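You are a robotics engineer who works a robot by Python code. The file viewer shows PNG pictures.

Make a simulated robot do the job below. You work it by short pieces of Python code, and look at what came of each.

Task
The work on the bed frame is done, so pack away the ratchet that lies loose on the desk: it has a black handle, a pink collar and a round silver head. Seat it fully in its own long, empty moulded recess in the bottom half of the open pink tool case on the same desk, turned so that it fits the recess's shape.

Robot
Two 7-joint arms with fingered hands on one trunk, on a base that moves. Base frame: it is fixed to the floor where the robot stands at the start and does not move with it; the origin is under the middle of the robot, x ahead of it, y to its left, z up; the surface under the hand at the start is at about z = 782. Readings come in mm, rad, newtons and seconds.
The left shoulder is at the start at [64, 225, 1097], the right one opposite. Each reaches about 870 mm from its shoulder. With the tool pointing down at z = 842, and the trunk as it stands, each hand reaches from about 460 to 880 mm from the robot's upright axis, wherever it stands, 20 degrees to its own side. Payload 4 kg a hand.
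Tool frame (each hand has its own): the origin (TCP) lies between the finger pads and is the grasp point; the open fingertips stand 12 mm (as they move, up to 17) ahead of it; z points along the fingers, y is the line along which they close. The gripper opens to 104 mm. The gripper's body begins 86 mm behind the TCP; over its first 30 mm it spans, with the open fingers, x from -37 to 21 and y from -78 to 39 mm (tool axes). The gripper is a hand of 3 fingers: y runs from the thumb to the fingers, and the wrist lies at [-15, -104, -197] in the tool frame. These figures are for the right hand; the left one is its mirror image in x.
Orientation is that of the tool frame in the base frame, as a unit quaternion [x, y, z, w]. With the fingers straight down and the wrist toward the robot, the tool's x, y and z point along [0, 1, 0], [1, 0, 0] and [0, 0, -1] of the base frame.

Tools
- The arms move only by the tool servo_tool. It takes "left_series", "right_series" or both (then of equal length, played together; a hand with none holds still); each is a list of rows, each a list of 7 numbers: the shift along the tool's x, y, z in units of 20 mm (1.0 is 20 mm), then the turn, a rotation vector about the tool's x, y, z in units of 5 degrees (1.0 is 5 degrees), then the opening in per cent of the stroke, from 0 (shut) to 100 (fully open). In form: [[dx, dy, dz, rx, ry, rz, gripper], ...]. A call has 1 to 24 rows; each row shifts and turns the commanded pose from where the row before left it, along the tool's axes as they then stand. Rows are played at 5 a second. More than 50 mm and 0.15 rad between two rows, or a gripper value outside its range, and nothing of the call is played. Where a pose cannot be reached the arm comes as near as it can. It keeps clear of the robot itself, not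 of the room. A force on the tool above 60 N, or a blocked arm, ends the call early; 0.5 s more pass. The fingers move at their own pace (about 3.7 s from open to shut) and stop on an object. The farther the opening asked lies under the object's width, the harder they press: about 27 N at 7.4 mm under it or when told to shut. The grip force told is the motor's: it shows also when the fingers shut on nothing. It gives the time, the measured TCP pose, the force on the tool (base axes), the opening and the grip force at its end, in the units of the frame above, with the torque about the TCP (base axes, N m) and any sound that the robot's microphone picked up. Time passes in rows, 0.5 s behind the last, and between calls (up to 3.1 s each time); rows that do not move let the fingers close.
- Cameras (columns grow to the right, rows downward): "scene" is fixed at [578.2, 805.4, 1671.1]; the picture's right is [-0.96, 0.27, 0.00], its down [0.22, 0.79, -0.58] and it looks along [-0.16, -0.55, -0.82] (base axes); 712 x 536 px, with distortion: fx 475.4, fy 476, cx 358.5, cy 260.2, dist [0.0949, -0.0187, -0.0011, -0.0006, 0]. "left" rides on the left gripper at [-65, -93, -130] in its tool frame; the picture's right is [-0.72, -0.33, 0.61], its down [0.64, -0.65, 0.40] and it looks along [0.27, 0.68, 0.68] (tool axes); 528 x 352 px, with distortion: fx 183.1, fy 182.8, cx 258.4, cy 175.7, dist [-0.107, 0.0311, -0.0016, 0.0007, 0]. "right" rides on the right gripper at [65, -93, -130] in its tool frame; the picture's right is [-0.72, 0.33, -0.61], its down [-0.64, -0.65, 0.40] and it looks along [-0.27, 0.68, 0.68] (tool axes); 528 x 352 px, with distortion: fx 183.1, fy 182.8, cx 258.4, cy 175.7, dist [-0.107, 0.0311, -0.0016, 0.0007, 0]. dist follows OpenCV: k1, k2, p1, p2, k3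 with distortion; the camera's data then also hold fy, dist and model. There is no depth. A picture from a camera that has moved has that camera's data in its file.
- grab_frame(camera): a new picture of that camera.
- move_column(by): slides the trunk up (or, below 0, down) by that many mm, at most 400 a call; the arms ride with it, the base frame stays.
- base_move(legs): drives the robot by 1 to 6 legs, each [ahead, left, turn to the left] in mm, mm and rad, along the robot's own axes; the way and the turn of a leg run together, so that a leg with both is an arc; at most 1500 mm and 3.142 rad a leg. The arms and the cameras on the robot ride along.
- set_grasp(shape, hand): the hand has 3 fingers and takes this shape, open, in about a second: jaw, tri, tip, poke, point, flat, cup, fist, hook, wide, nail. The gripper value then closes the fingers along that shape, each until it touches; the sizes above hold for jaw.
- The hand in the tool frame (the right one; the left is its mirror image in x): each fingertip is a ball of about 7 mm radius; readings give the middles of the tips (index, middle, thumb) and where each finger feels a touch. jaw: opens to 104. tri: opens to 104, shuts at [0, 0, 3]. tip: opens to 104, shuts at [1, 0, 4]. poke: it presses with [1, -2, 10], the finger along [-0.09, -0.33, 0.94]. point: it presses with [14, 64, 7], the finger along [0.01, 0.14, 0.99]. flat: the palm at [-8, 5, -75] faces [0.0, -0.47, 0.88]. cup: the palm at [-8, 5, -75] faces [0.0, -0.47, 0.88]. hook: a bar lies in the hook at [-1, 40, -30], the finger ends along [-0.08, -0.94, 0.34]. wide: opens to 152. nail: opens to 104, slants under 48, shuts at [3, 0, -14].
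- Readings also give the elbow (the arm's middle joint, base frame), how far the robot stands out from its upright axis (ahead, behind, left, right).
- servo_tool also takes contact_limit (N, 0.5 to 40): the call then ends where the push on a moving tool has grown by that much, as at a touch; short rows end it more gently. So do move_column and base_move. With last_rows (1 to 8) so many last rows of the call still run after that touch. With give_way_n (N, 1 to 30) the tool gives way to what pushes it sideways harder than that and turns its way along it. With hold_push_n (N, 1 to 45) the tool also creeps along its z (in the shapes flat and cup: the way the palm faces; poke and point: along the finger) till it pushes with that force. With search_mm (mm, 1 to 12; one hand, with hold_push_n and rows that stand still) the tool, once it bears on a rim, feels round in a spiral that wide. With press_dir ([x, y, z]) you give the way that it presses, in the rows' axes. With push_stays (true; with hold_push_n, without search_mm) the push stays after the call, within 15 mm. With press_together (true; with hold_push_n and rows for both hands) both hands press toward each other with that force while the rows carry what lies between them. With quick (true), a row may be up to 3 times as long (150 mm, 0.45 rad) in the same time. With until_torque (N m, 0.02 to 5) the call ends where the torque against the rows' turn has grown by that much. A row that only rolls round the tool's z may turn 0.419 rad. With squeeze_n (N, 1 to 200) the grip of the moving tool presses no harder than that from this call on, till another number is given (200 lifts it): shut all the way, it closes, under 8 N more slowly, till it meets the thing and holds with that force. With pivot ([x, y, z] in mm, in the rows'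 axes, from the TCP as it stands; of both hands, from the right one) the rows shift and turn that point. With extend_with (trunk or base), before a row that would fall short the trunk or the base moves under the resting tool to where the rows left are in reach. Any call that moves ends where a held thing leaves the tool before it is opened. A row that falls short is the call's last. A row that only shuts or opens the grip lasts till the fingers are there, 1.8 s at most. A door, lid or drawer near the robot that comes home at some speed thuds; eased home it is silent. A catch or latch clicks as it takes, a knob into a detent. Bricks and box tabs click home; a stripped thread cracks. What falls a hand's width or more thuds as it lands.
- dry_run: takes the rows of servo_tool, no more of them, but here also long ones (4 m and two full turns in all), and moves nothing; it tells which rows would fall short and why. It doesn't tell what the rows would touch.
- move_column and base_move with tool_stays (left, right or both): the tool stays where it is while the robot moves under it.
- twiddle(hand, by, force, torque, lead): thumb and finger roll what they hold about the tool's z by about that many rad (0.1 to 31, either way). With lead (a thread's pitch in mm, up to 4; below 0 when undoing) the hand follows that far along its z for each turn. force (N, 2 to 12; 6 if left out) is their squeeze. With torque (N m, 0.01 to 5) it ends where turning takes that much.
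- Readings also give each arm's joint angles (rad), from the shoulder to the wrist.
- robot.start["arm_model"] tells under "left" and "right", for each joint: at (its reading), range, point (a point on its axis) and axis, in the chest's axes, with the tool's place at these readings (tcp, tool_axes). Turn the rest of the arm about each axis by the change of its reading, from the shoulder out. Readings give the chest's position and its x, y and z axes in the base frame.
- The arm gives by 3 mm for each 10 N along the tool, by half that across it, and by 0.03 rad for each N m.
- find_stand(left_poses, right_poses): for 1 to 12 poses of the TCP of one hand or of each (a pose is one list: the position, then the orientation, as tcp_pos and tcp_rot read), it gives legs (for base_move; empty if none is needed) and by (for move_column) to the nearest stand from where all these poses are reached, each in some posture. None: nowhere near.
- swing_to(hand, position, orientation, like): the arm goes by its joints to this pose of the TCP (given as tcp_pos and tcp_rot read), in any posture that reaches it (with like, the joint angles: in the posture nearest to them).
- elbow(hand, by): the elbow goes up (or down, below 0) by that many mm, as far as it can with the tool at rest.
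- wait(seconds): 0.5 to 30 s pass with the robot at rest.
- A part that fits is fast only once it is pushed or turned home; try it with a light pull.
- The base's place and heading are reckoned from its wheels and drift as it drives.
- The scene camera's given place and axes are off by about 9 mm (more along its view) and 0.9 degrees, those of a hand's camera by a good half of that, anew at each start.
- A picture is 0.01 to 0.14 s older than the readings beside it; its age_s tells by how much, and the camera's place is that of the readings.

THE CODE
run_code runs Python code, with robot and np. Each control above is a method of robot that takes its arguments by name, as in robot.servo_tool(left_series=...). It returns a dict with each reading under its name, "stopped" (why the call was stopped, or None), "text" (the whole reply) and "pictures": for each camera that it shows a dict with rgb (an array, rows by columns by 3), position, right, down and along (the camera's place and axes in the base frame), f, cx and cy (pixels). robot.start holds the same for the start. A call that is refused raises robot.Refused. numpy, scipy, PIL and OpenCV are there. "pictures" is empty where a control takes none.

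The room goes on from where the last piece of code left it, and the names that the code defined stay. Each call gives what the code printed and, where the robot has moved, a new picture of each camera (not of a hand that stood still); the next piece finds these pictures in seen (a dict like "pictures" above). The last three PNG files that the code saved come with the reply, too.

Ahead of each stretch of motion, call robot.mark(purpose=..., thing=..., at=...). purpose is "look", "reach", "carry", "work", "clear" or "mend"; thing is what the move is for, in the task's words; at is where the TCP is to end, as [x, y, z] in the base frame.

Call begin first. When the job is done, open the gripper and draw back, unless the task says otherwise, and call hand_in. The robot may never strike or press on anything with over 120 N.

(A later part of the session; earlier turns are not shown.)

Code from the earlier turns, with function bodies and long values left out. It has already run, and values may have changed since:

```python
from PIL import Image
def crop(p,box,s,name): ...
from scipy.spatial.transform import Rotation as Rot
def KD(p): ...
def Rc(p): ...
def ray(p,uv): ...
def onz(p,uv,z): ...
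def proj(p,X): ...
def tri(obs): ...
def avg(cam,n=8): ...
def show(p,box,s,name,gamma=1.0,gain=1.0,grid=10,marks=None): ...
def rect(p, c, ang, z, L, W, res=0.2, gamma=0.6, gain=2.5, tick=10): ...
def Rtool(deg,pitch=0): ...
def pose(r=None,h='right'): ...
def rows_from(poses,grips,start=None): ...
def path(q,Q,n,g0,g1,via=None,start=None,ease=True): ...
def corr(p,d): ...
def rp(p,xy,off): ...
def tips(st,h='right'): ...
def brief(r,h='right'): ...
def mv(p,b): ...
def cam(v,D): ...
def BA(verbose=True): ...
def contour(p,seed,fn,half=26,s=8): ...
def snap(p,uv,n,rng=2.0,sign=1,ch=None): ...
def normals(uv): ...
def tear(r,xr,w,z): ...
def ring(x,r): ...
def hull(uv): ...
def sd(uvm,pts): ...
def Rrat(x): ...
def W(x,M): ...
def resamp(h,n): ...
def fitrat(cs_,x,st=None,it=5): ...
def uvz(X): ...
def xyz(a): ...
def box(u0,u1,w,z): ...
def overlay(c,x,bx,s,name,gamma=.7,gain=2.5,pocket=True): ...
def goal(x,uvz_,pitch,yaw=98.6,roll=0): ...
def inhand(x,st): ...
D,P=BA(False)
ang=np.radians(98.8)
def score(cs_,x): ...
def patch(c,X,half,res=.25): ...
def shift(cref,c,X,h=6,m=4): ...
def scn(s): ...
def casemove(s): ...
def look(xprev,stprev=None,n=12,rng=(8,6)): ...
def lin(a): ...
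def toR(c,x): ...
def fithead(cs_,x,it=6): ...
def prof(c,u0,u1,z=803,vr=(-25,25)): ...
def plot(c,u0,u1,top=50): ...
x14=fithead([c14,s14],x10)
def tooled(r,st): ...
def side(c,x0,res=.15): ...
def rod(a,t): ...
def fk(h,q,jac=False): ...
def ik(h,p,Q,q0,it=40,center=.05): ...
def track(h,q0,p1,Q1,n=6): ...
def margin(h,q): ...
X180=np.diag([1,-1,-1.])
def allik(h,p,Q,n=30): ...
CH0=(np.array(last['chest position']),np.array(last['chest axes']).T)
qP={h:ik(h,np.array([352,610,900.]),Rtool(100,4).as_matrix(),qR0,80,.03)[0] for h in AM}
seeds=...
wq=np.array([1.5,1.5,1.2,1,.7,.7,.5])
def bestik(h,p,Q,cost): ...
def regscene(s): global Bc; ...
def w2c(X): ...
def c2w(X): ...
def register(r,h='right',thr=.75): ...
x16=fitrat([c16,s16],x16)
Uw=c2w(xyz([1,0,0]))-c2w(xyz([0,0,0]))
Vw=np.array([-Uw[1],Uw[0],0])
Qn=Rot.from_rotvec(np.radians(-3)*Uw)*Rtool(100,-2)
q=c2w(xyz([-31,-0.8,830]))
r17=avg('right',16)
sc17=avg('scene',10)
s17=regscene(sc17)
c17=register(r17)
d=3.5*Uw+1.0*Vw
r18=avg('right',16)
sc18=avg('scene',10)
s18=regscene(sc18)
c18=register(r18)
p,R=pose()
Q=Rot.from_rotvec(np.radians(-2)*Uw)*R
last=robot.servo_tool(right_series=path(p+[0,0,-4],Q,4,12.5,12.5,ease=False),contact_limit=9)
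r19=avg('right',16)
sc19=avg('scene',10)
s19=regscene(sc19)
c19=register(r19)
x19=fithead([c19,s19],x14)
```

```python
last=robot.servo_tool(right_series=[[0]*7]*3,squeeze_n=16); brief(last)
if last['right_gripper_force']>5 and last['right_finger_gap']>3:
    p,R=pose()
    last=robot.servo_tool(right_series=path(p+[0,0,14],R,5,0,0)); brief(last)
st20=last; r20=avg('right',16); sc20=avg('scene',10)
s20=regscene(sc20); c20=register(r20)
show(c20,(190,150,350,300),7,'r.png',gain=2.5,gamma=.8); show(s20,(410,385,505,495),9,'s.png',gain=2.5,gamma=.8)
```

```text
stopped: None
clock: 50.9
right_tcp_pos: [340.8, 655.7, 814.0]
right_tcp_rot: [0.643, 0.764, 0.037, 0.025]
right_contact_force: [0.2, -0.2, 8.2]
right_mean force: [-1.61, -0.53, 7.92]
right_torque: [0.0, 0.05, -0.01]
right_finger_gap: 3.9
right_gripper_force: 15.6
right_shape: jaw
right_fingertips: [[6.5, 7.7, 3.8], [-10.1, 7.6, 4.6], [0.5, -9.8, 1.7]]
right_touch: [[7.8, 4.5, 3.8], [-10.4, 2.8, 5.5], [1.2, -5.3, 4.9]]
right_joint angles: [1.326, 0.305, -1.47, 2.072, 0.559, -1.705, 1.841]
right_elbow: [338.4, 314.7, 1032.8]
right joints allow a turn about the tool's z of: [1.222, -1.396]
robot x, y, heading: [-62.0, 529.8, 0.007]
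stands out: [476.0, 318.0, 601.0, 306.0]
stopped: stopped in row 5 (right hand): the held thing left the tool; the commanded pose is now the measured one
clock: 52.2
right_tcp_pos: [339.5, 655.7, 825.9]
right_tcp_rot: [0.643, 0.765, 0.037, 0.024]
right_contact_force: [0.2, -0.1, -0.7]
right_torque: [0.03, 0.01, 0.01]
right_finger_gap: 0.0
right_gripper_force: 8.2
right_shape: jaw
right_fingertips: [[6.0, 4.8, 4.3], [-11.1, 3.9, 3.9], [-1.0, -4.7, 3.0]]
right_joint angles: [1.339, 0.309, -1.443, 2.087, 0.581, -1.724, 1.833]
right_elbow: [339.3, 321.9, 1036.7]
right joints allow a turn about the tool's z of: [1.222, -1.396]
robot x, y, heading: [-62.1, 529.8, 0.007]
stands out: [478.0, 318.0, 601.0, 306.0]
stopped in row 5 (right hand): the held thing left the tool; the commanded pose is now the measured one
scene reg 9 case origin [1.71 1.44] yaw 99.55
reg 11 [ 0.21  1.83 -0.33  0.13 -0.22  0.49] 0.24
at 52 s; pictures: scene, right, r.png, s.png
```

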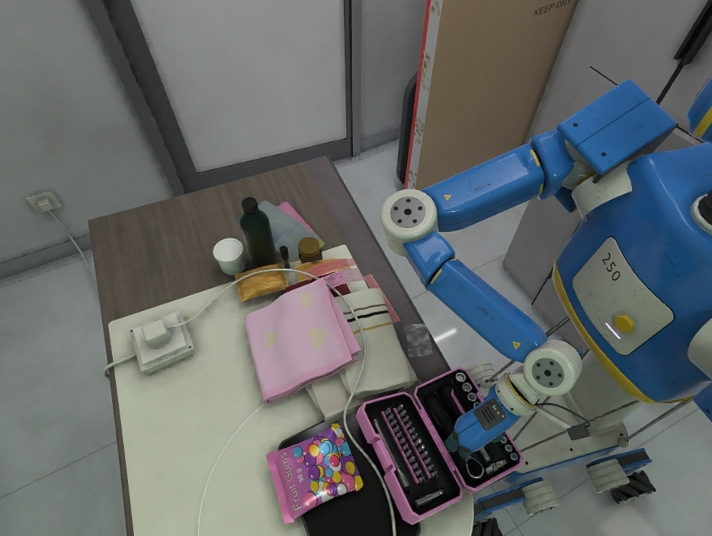

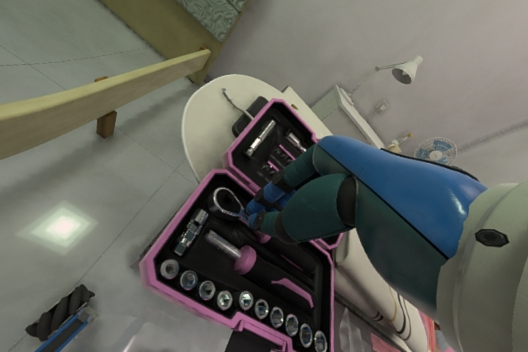

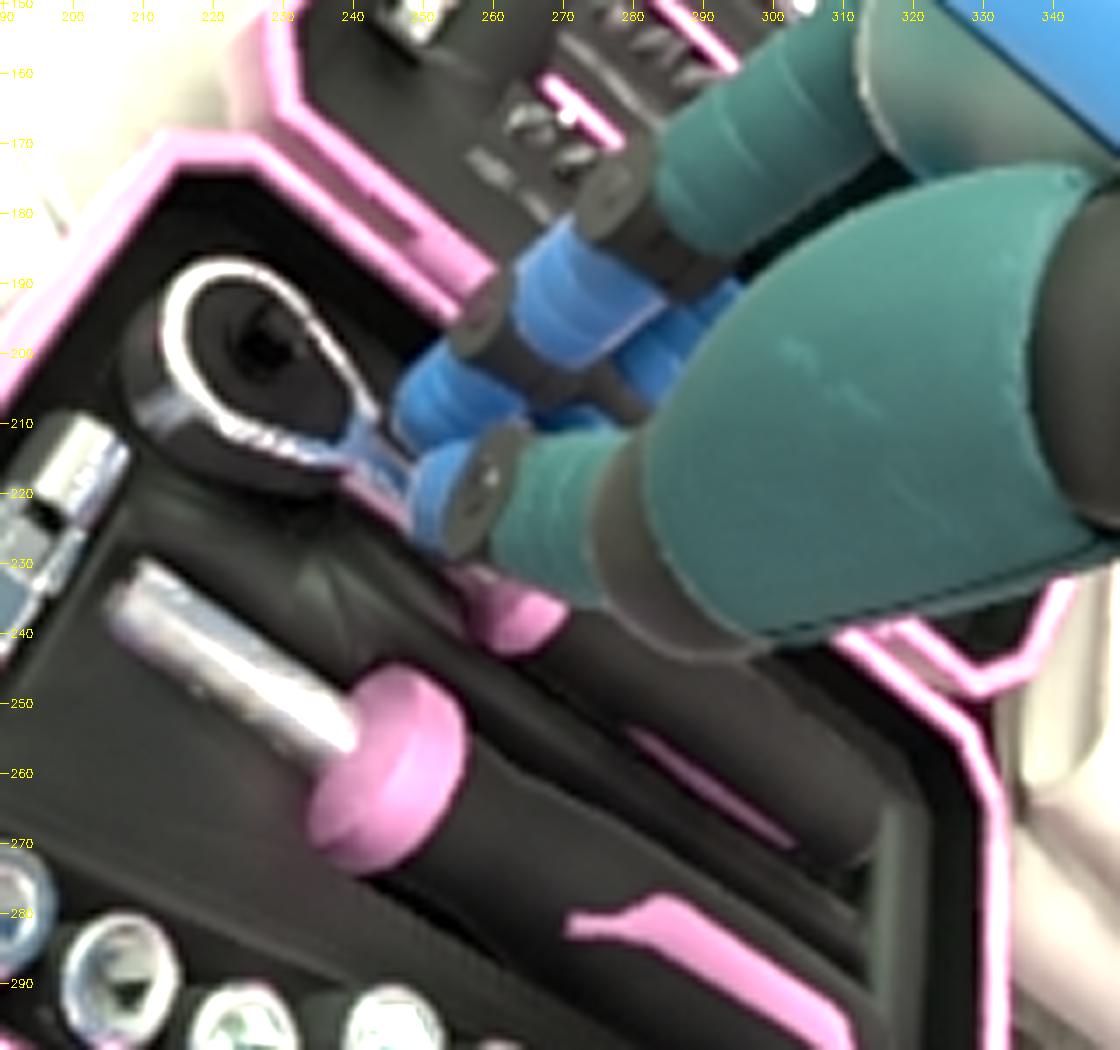

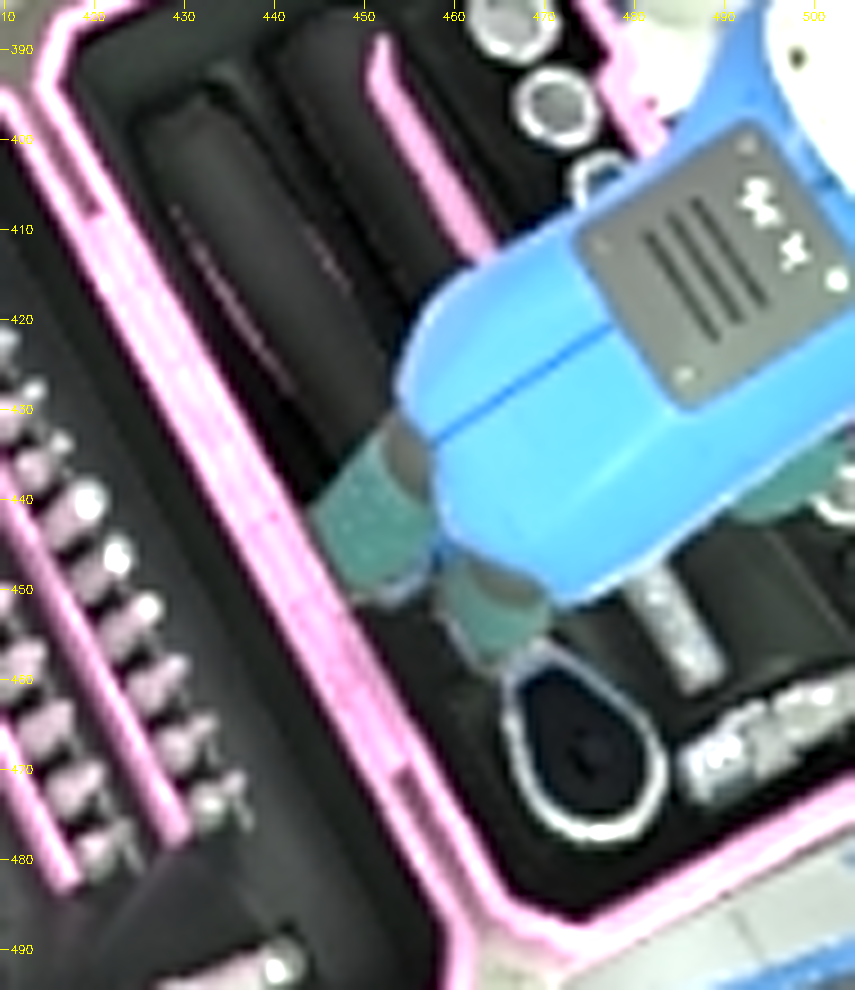

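```python
best=max(((score([c20,s20],y),tuple(y)) for y in (np.r_[xyz([u,v,z]),101,-3,ro] for u in (0,1,2,3,4) for v in np.arange(0,7.1,1) for z in (809,810.5,812) for ro in (-8,-2,4,10))))
x20=fithead([c20,s20],np.array(best[1]))
print(uvz(W(x20,[[0,0,0],[-31,0,0],[-55,0,0],[-125,0,0]]))); print(uvz(c20['fix'](tips(last))))
Image.fromarray(np.vstack([rect(c,xyz([-60,8,0])[:2],ang,807,180,76,res=.125,gamma=.8,gain=g) for c,g in ((c20,3),(s20,2.5))])).save('rect.png')
print(uvz(tri([(cam('r5',D),(138.5,204.5)),(cam('sc',D),(485,470.3)),(cam('r6',D),(145.5,169.5))])[0]),uvz(tri([(cam('r5',D),(139,221.5)),(cam('sc',D),(487,459.7)),(cam('r6',D),(146.5,192.5))])[0]),uvz(tri([(cam('r5',D),(171.3,243)),(cam('sc',D),(473,436.3)),(cam('r6',D),(185.5,225))])[0]))
```

```text
head [  2.94   3.79 809.49] [101.2   -4.74   4.45] [50, 39]
[[   2.94    3.79  809.49]
 [ -27.92    2.49  806.93]
 [ -51.82    1.49  804.94]
 [-121.52   -1.44  799.15]]
[[-24.89  -0.83 821.18]
 [-42.     0.03 821.15]
 [-31.94   8.72 821.49]]
[ 11.46  21.09 807.73] [ -1.18  34.38 805.57] [-42.81  34.54 803.41]
at 52 s; pictures: rect.png
```

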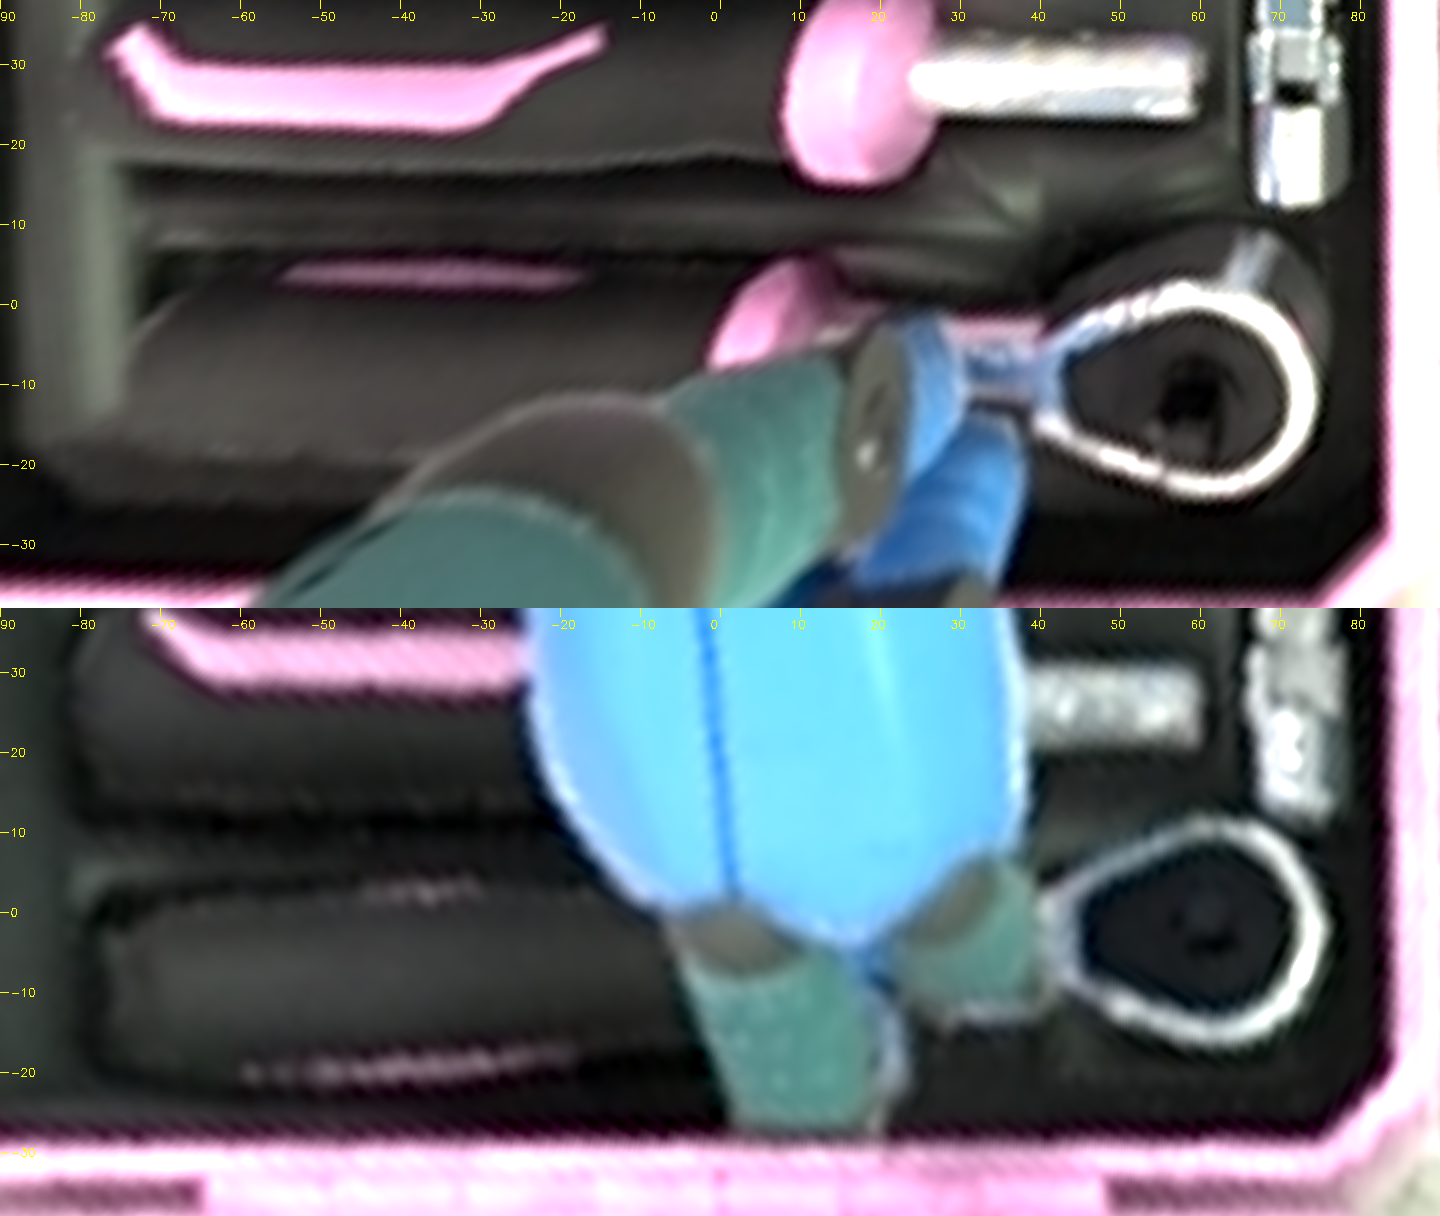

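```python
Uw=c2w(xyz([1,0,0]))-c2w(xyz([0,0,0])); Vw=np.array([-Uw[1],Uw[0],0])
p,R=pose(); off=uvz(c20['fix'](p))-uvz(w2c(p)); print(off)
Qn=Rot.from_rotvec(np.radians(-4)*Uw)*Rtool(100.5,-2)
q=c2w(xyz(np.array([-59.5,1.2,830])-off))
robot.mark(purpose="mend",thing="ratchet (lift it out by the collar)",at=[float(a) for a in q-[0,0,14]])
last=robot.servo_tool(right_series=path(q,Qn,7,16,16,via=p+[0,0,14]),contact_limit=4); brief(last)
st21=last; r21=avg('right',16); sc21=avg('scene',10)
s21=regscene(sc21); c21=register(r21)
print(uvz(w2c(tips(last))),uvz(c21['fix'](tips(last))))
x21=fithead([c21,s21],np.r_[x20[:3],101.2,-2.7,3])
overlay(c21,x21,(170,140,320,270),8,'r.png',gain=2.5,gamma=.8); overlay(s21,x21,(410,385,505,495),9,'s.png',gain=2,gamma=.8)
```

```text
[-0.3   1.29 -0.99]
stopped: None
clock: 54.4
right_tcp_pos: [348.1, 627.6, 830.2]
right_tcp_rot: [0.64, 0.767, 0.038, 0.012]
right_contact_force: [-0.6, -0.8, 0.2]
right_torque: [-0.03, 0.01, -0.04]
right_finger_gap: 16.6
right_gripper_force: 0.1
right_shape: jaw
right_fingertips: [[5.5, 14.0, 3.0], [-11.3, 15.2, 4.4], [0.6, -15.6, 3.0]]
right_joint angles: [1.311, 0.421, -1.421, 2.168, 0.586, -1.684, 1.801]
right_elbow: [340.1, 282.5, 1039.1]
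right joints allow a turn about the tool's z of: [1.222, -1.396]
robot x, y, heading: [-62.1, 529.8, 0.007]
stands out: [476.0, 318.0, 601.0, 319.0]
scene reg 10 case origin [1.66 1.4 ] yaw 99.56
reg 13 [ 0.13  1.76 -0.27 -0.02 -0.02  0.14] 0.72
[[-54.02 -14.84 828.41]
 [-70.75 -16.38 826.59]
 [-59.27  14.6  826.08]] [[-55.09 -13.51 827.73]
 [-71.82 -15.02 825.88]
 [-60.29  15.95 825.39]]
head [  2.93   3.82 809.78] [100.97  -3.26   4.1 ] [60, 60]
at 54 s; pictures: scene, right, r.png, s.png
```

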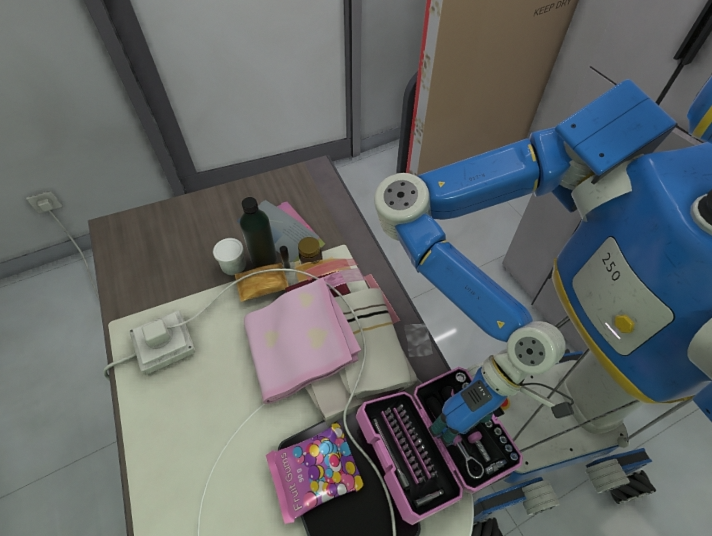

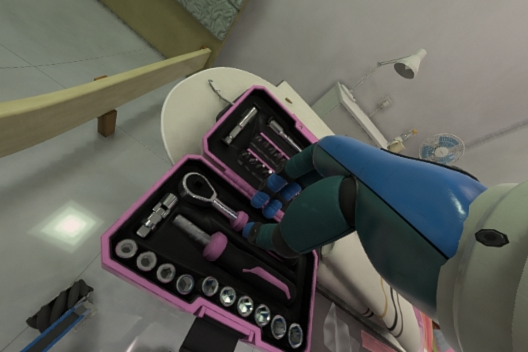

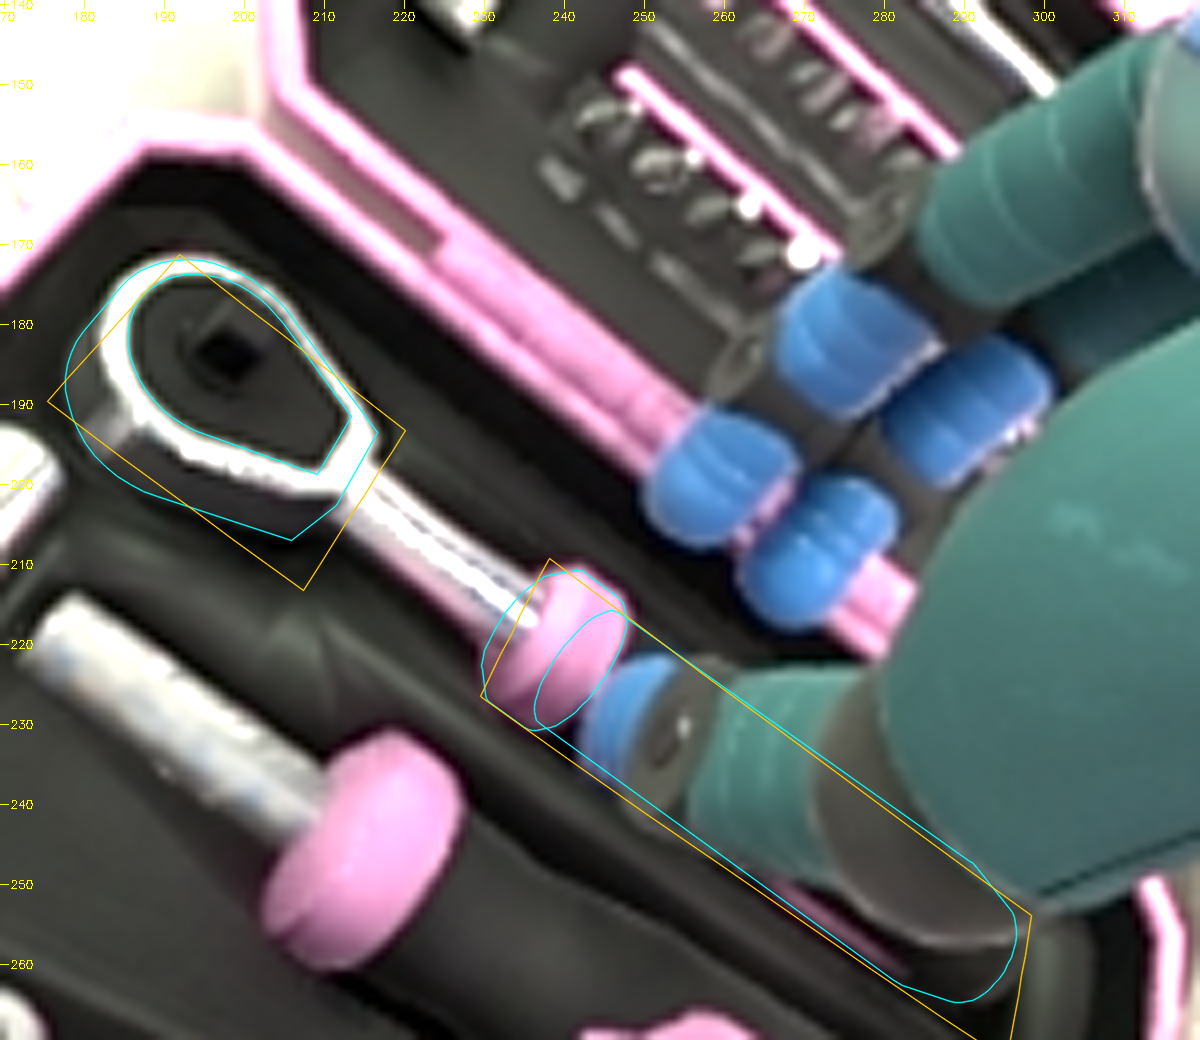

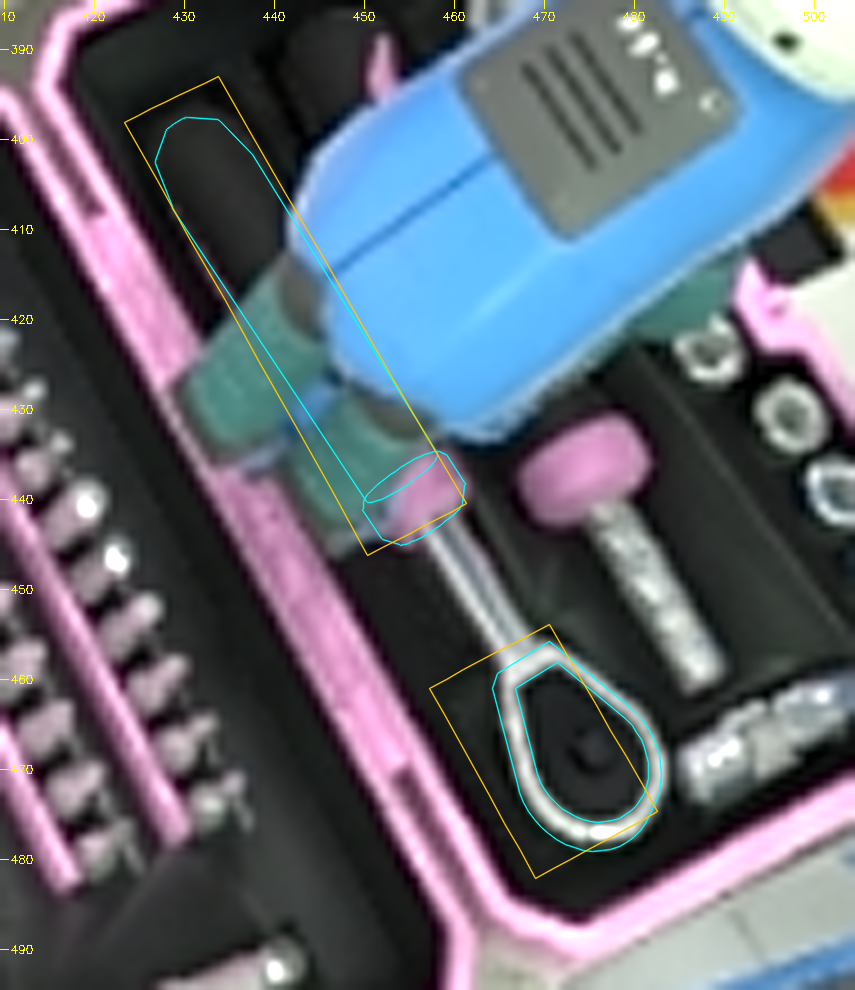

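```python
p,R=pose(); d=1.3*Vw
Q=Rot.from_rotvec(np.radians(-1.5)*Uw)*R
last=robot.servo_tool(right_series=path(p+d+[0,0,-17.5],Q,10,16,16,via=p+d+[0,0,-8],ease=False),contact_limit=11); brief(last)
st22=last; r22=avg('right',16); sc22=avg('scene',10)
s22=regscene(sc22); c22=register(r22)
print(uvz(w2c(tips(last))),uvz(c22['fix'](tips(last))))
x22=fithead([c22,s22],x21)
overlay(c22,x22,(170,140,320,270),8,'r.png',gain=2.5,gamma=.8)
```

```text
stopped: None
clock: 56.9
right_tcp_pos: [347.4, 629.4, 814.7]
right_tcp_rot: [0.638, 0.768, 0.05, 0.018]
right_contact_force: [-1.7, 1.2, 7.0]
right_torque: [-0.07, -0.16, 0.03]
right_finger_gap: 17.4
right_gripper_force: 0.1
right_shape: jaw
right_fingertips: [[5.5, 14.0, 3.0], [-11.4, 13.9, 2.2], [0.6, -15.6, 3.0]]
right_touch: [-, [-11.4, 23.9, 5.2], -]
right_joint angles: [1.286, 0.41, -1.464, 2.159, 0.513, -1.674, 1.822]
right_elbow: [338.5, 282.9, 1031.7]
right joints allow a turn about the tool's z of: [1.222, -1.396]
robot x, y, heading: [-62.1, 529.8, 0.007]
stands out: [474.0, 318.0, 601.0, 320.0]
scene reg 10 case origin [1.53 1.27] yaw 99.51
reg 10 [-0.56  2.34 -0.2  -0.02  0.19  0.23] 0.22
[[-51.91 -14.4  813.31]
 [-68.83 -14.56 813.49]
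 [-57.29  14.95 810.18]] [[-53.31 -12.78 812.24]
 [-70.23 -12.87 812.4 ]
 [-58.57  16.58 809.02]]
head [  2.83   3.91 809.76] [101.43  -3.15   4.37] [60, 60]
at 57 s; pictures: scene, right, r.png
```

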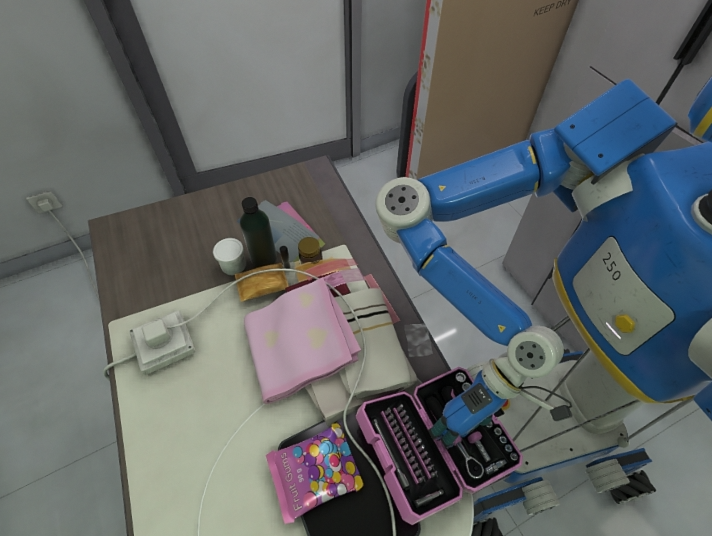

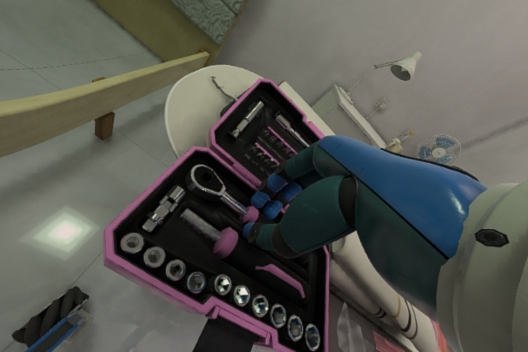

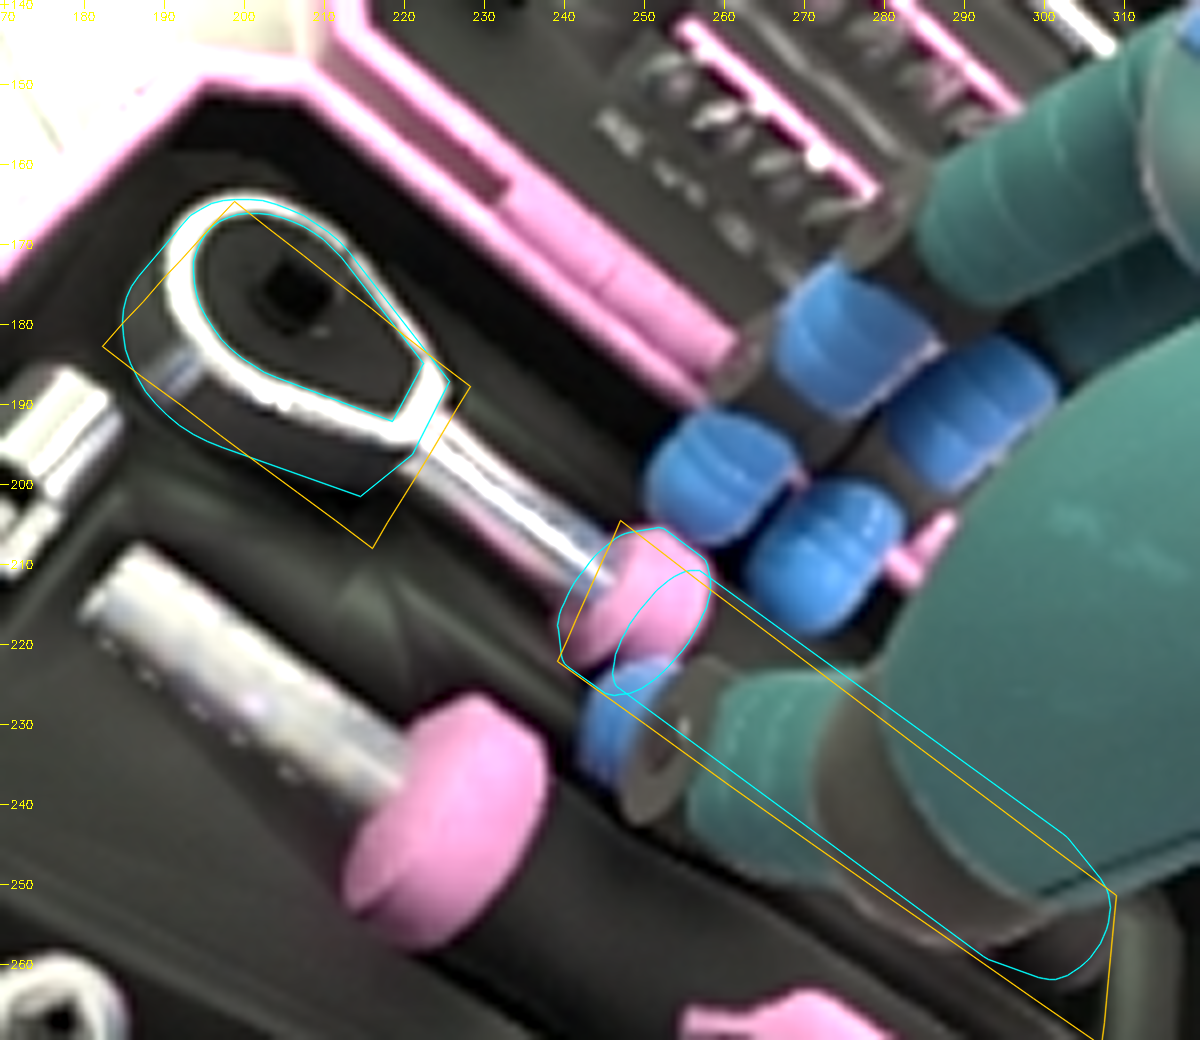

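```python
p,R=pose()
Q=Rot.from_rotvec(np.radians(-4)*Uw)*R
rows=path(p+[0,0,-2],Q,3,16,16,ease=False)+[[0,0,0,0,0,0,16]]+[[0]*7]*3
last=robot.servo_tool(right_series=rows,squeeze_n=12); brief(last)
st23=last; r23=avg('right',16); sc23=avg('scene',10)
s23=regscene(sc23); c23=register(r23)
print(uvz(w2c(tips(last))),uvz(c23['fix'](tips(last))))
x23=fithead([c23,s23],x22)
overlay(c23,x23,(170,140,320,270),8,'r.png',gain=2.5,gamma=.8)
```

```text
stopped: None
clock: 58.6
right_tcp_pos: [346.7, 628.3, 814.6]
right_tcp_rot: [0.636, 0.767, 0.073, 0.039]
right_contact_force: [-1.2, -0.9, 8.3]
right_mean force: [-2.14, -0.27, 8.82]
right_torque: [-0.01, 0.15, -0.01]
right_finger_gap: 11.3
right_gripper_force: 4.7
right_shape: jaw
right_fingertips: [[6.9, 12.2, 3.9], [-11.1, 12.3, 3.4], [-0.2, -14.6, 3.0]]
right_touch: [[6.3, 8.6, 5.4], [-10.9, 7.9, 6.9], [2.3, -12.3, 9.4]]
right_joint angles: [1.3, 0.403, -1.508, 2.18, 0.447, -1.695, 1.861]
right_elbow: [340.3, 285.6, 1032.2]
right joints allow a turn about the tool's z of: [1.222, -2.094]
robot x, y, heading: [-62.1, 529.8, 0.007]
stands out: [475.0, 318.0, 601.0, 319.0]
scene reg 10 case origin [1.57 0.79] yaw 99.54
reg 10 [-0.23  1.07 -0.88 -0.07 -0.04  0.13] 0.21
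[[-51.52 -11.41 812.95]
 [-69.52 -11.83 812.87]
 [-59.1   15.02 809.27]] [[-51.8   -9.87 812.57]
 [-69.81 -10.26 812.45]
 [-59.33  16.58 808.89]]
head [  2.75   3.9  809.54] [101.26  -3.14   3.96] [57, 60]
at 59 s; pictures: scene, right, r.png
```

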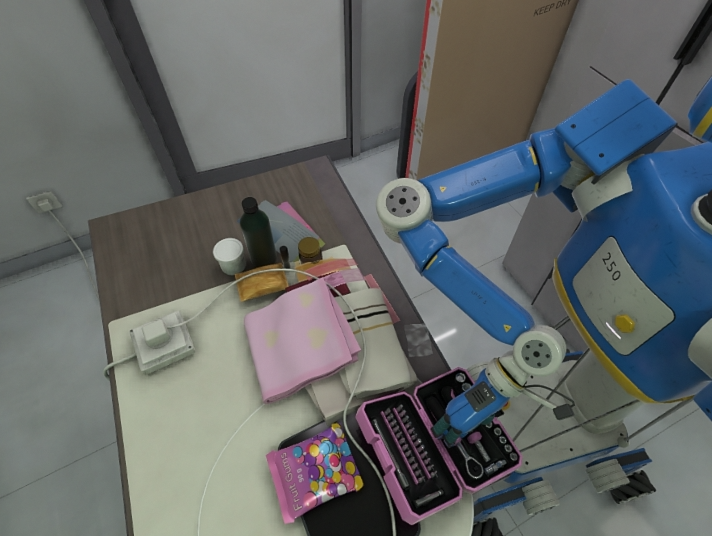

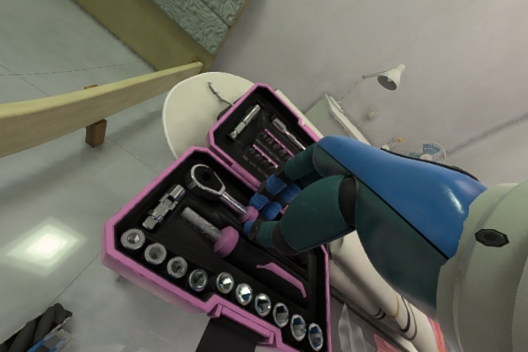

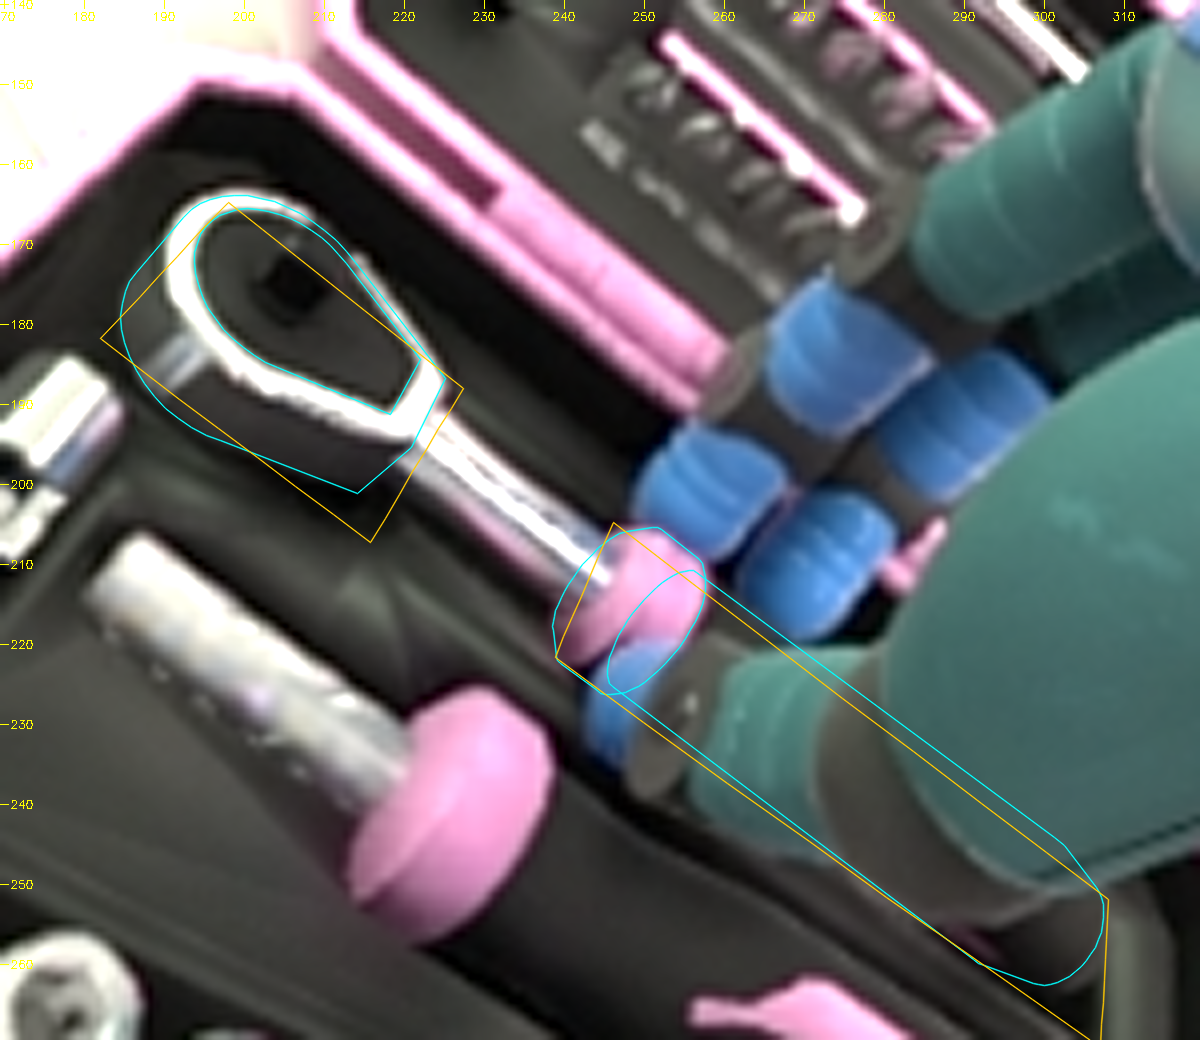

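```python
p,R=pose()
last=robot.servo_tool(right_series=[[0]*7]+path(p+[0,0,9],R,6,0,0)); brief(last)
st24=last; r24=avg('right',16); sc24=avg('scene',10)
s24=regscene(sc24); c24=register(r24)
print(uvz(w2c(tips(last))),uvz(c24['fix'](tips(last))))
best=max(((score([c24,s24],y),tuple(y)) for y in (np.r_[xyz([u,v,z]),101,-3,ro] for u in (1,3) for v in np.arange(-2,9.1,1.5) for z in np.arange(808,820,1.5) for ro in (-12,-4,4,12))))
x24=fitrat([c24,s24],np.array(best[1])); print(uvz(W(x24,[[0,0,0],[-55,0,0],[-125,0,0]])))
overlay(c24,x24,(170,140,320,270),8,'r.png',gain=2.5,gamma=.8)
```

```text
stopped: None
clock: 60.5
right_tcp_pos: [348.1, 628.4, 819.1]
right_tcp_rot: [0.636, 0.767, 0.071, 0.04]
right_contact_force: [-1.0, 0.3, 2.1]
right_torque: [0.0, 0.0, -0.02]
right_finger_gap: 10.0
right_gripper_force: 4.8
right_shape: jaw
right_fingertips: [[6.4, 8.1, 3.1], [-11.2, 11.3, 3.7], [-0.7, -8.6, 1.7]]
right_touch: [[8.1, 5.1, 8.3], [-14.3, 7.2, 9.3], [0.3, -4.9, 6.8]]
right_joint angles: [1.307, 0.405, -1.496, 2.187, 0.457, -1.705, 1.854]
right_elbow: [340.1, 285.8, 1033.7]
right joints allow a turn about the tool's z of: [1.222, -2.094]
robot x, y, heading: [-62.0, 529.8, 0.007]
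stands out: [477.0, 318.0, 601.0, 318.0]
scene reg 10 case origin [1.59 0.18] yaw 99.43
reg 10 [-1.27  0.82 -0.1   0.04  0.34  0.13] 0.23
[[-52.25  -8.13 817.52]
 [-69.76 -11.81 816.93]
 [-59.71   8.4  816.03]] [[-52.46  -7.62 817.01]
 [-69.98 -11.23 816.47]
 [-59.85   8.94 815.45]]
fit [336.96 686.85 809.81 100.82  -3.13  16.77] rms 0.28 [48, 11, 50, 15] [0.02 0.03 0.11 0.13]
[[   2.15    1.81  809.81]
 [ -52.73   -0.13  806.81]
 [-122.58   -2.59  802.99]]
at 61 s; pictures: scene, right, r.png
```

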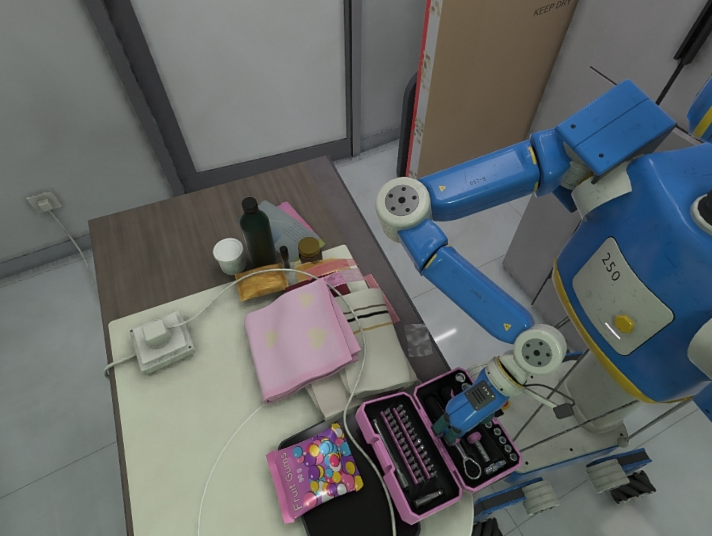

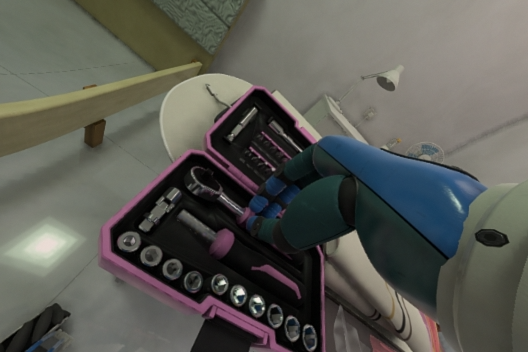

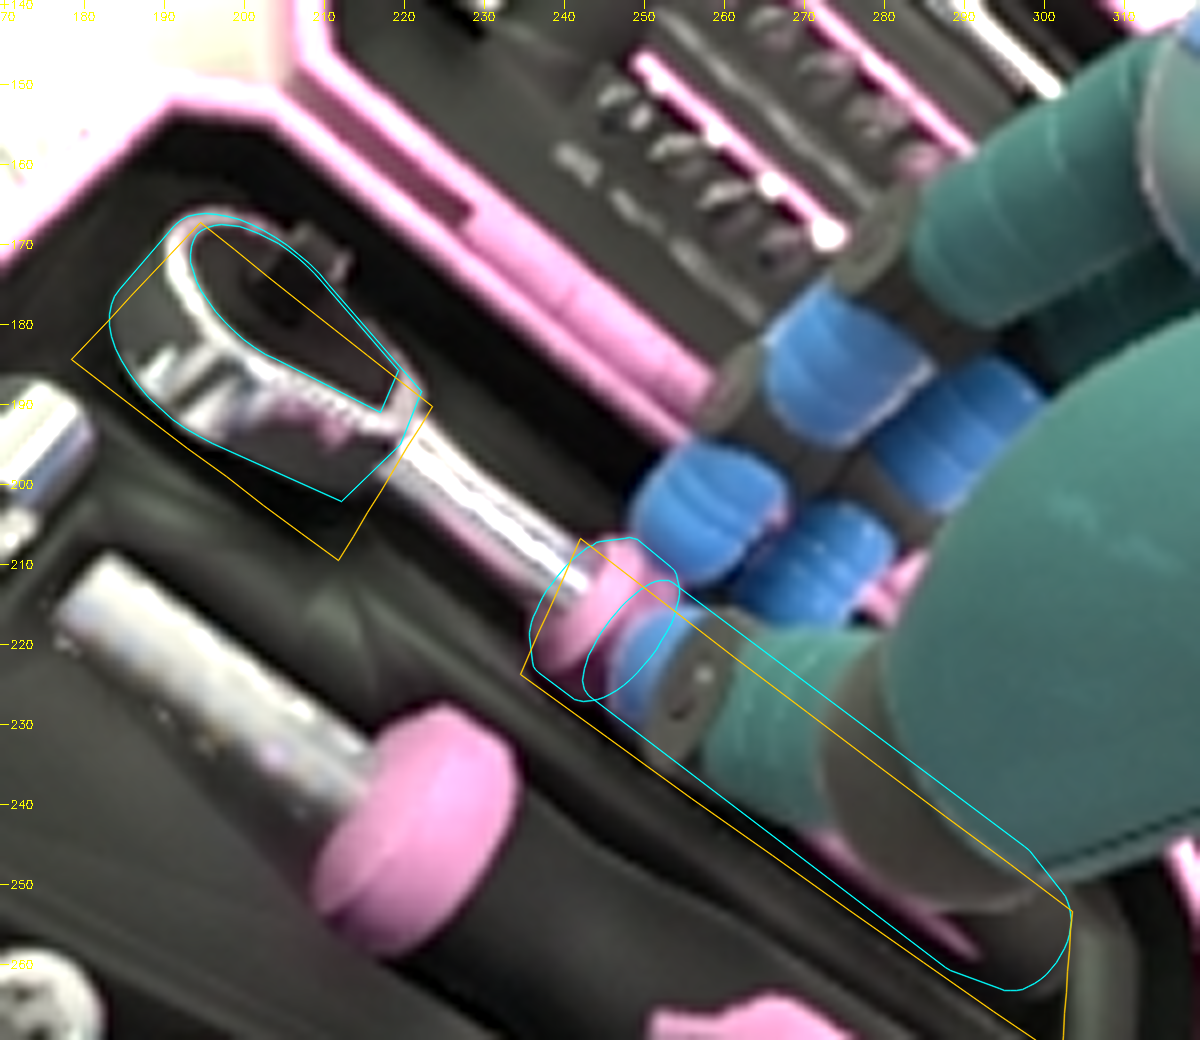

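```python
def frame(x,z): x=np.array(x,float);z=np.array(z,float);return np.array([x,np.cross(z,x),z]).T
seeds+= [np.array(s,float) for s in ([1.2,1.2,-1.8,1.8,1.5,.5,1.5],[1.2,1.2,-1.8,1.8,-1.5,-.8,2.5],[1.2,1.2,-1.8,1.8,2,-.8,1.5])]
for dz in (0,150):
    CH=(CH0[0]+[0,0,dz],CH0[1])
    for yaw in (0,30,60,90):
        for up in (90,60):
            Rr=Rtool(100+yaw,-up).as_matrix(); head=np.array([440,540,1040.])
            B=Rr@X180; pl_=head-68*Rr[:,0]
            b=bestik('left',pl_,B,lambda q:np.abs(q-qP['left'])@wq)
            o=[]
            for hp in (30,60,90):
                a=bestik('right',head,Rtool(100+yaw,-hp).as_matrix(),lambda q:np.abs(q-qP['right'])@wq)
                o.append(None if a is None else (round(float(a[0]),1),round(float(margin('right',a[1])),2)))
            print(dz,yaw,up,'L',None if b is None else (round(b[0],1),b[1],fk('left',b[1])[2][3].round()),'R',o)
CH=CH0
```

```text
0 0 90 L (np.float64(2.1), array([ 0.91,  0.87, -0.92,  1.54, -0.34,  1.3 , -0.  ]), array([253., 947., 998.])) R [(-0.5, 0.37), (0.4, 0.31), (0.6, 0.36)]
0 0 60 L (np.float64(1.2), array([ 1.31,  0.74, -1.74,  1.33, -2.6 , -1.56,  2.18]), array([ 314.,  882., 1064.])) R [(-0.5, 0.37), (0.4, 0.31), (0.6, 0.36)]
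0 30 90 L (np.float64(0.8), array([ 1.53,  1.2 , -1.91,  2.02, -2.31, -0.71,  2.13]), array([ 244.,  979., 1166.])) R [(0.1, 0.46), (0.8, 0.59), (0.3, 0.4)]
0 30 60 L (np.float64(0.0), array([ 1.29,  0.94, -1.79,  1.74, -2.22, -1.12,  1.67]), array([ 285.,  937., 1083.])) R [(0.1, 0.46), (0.8, 0.59), (0.3, 0.4)]
0 60 90 L (np.float64(2.0), array([ 1.45,  1.18, -1.85,  2.36, -1.  , -0.71,  0.83]), array([ 246.,  980., 1149.])) R [(0.6, 0.59), (1.2, 0.32), (1.5, 0.35)]
0 60 60 L (np.float64(-0.3), array([ 1.23,  0.97, -1.78,  2.03, -1.58, -1.01,  0.87]), array([ 273.,  949., 1070.])) R [(0.6, 0.59), (1.2, 0.32), (1.5, 0.35)]
0 90 90 L (np.float64(1.4), array([ 1.07,  0.83, -1.44,  2.44, -0.47, -1.34,  0.06]), array([ 279.,  924., 1018.])) R [(1.2, 0.36), (4.8, 0.05), None]
0 90 60 L (np.float64(-0.7), array([ 1.28,  0.77, -1.85,  2.14, -1.03, -1.48,  0.25]), array([ 307.,  894., 1057.])) R [(1.2, 0.36), (4.8, 0.05), None]
150 0 90 L (np.float64(3.1), array([ 0.77,  0.67, -0.98,  1.23, -0.48,  1.44, -0.25]), array([ 242.,  907., 1080.])) R [(-1.0, 0.34), (-0.4, 0.41), (0.3, 0.6)]
150 0 60 L (np.float64(3.1), array([ 1.08,  0.41, -1.81,  0.77, -2.67, -1.81,  2.1 ]), array([ 302.,  807., 1108.])) R [(-1.0, 0.34), (-0.4, 0.41), (0.3, 0.6)]
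150 30 90 L (np.float64(0.3), array([ 1.25,  0.95, -1.96,  1.74, -2.33, -0.86,  1.92]), array([ 276.,  946., 1220.])) R [(0.1, 0.59), (0.4, 0.62), (0.2, 0.56)]
150 30 60 L (np.float64(0.5), array([ 1.06,  0.67, -1.86,  1.31, -2.33, -1.33,  1.64]), array([ 287.,  885., 1132.])) R [(0.1, 0.59), (0.4, 0.62), (0.2, 0.56)]
150 60 90 L (np.float64(-0.3), array([ 1.11,  0.96, -1.88,  2.05, -1.37, -0.8 ,  0.93]), array([ 260.,  956., 1186.])) R [(0.7, 0.72), (1.0, 0.58), (1.0, 0.36)]
150 60 60 L (np.float64(0.3), array([ 0.99,  0.72, -1.85,  1.62, -1.81, -1.18,  0.99]), array([ 270.,  906., 1121.])) R [(0.7, 0.72), (1.0, 0.58), (1.0, 0.36)]
150 90 90 L (np.float64(-0.9), array([ 1.14,  0.66, -1.93,  2.11, -0.78, -1.46,  0.48]), array([ 300.,  876., 1151.])) R [(0.6, 0.51), (5.7, 0.03), None]
150 90 60 L (np.float64(0.2), array([ 0.98,  0.58, -1.89,  1.72, -1.29, -1.48,  0.42]), array([ 278.,  867., 1099.])) R [(0.6, 0.51), (5.7, 0.03), None]
at 61 s; pictures: none, as the robot has not moved
```

```python
Uw=c2w(xyz([1,0,0]))-c2w(xyz([0,0,0])); Vw=np.array([-Uw[1],Uw[0],0])
p,R=pose()
Qn=Rot.from_rotvec(np.radians(-2)*Uw)*Rtool(101,-12)
q=c2w(xyz([-15,1,852]))
robot.mark(purpose="mend",thing="ratchet (lift it out by the flat sides of its head)",at=[float(a) for a in c2w(xyz([-15,1,815]))])
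last=robot.servo_tool(right_series=path(q,Qn,7,14,40,via=p+[0,0,32])); print(last['stopped'])
last=robot.set_grasp(shape='tip',hand='right'); brief(last)
st25=last; r25=avg('right',16); sc25=avg('scene',10)
s25=regscene(sc25); c25=register(r25)
best=max(((score([c25,s25],y),tuple(y)) for y in (np.r_[xyz([u,v,809.7]),100,-3,ro] for u in (0,1,2,3) for v in np.arange(-3,5.1,.5) for ro in range(0,30,4))))
x25=fitrat([c25,s25],np.array(best[1])); print(uvz(W(x25,[[0,0,0],[-55,0,0],[-125,0,0]])))
overlay(c25,x25,(170,150,320,290),8,'r.png',gain=2.5,gamma=.8)
```

```text
None
stopped: None
clock: 63.4
right_tcp_pos: [340.1, 670.5, 852.6]
right_tcp_rot: [0.631, 0.768, 0.081, -0.067]
right_contact_force: [0.3, -0.7, 1.1]
right_torque: [-0.04, -0.02, -0.01]
right_finger_gap: 92.2
right_gripper_force: 0.1
right_shape: tip
right_fingertips: [[-1.1, 58.6, 2.1], [-9.0, -3.8, -44.9], [0.1, -59.1, 2.1]]
right_joint angles: [1.292, 0.396, -1.339, 2.143, 0.6, -1.576, 1.834]
right_elbow: [338.9, 287.2, 1033.4]
robot x, y, heading: [-62.1, 529.8, 0.007]
stands out: [475.0, 318.0, 601.0, 310.0]
scene reg 7 case origin [1.62 0.12] yaw 99.39
reg 11 [-0.17  1.96  1.23 -0.18  0.15  0.34] 0.21
fit [334.6  686.49 809.78 101.3   -5.2    1.56] rms 0.3 [50, 3, 50, 0] [0.04 0.02 0.28 0.  ]
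[[   2.16    4.2   809.78]
 [ -52.56    1.81  804.79]
 [-122.21   -1.22  798.44]]
at 76 s; pictures: scene, right, r.png
```

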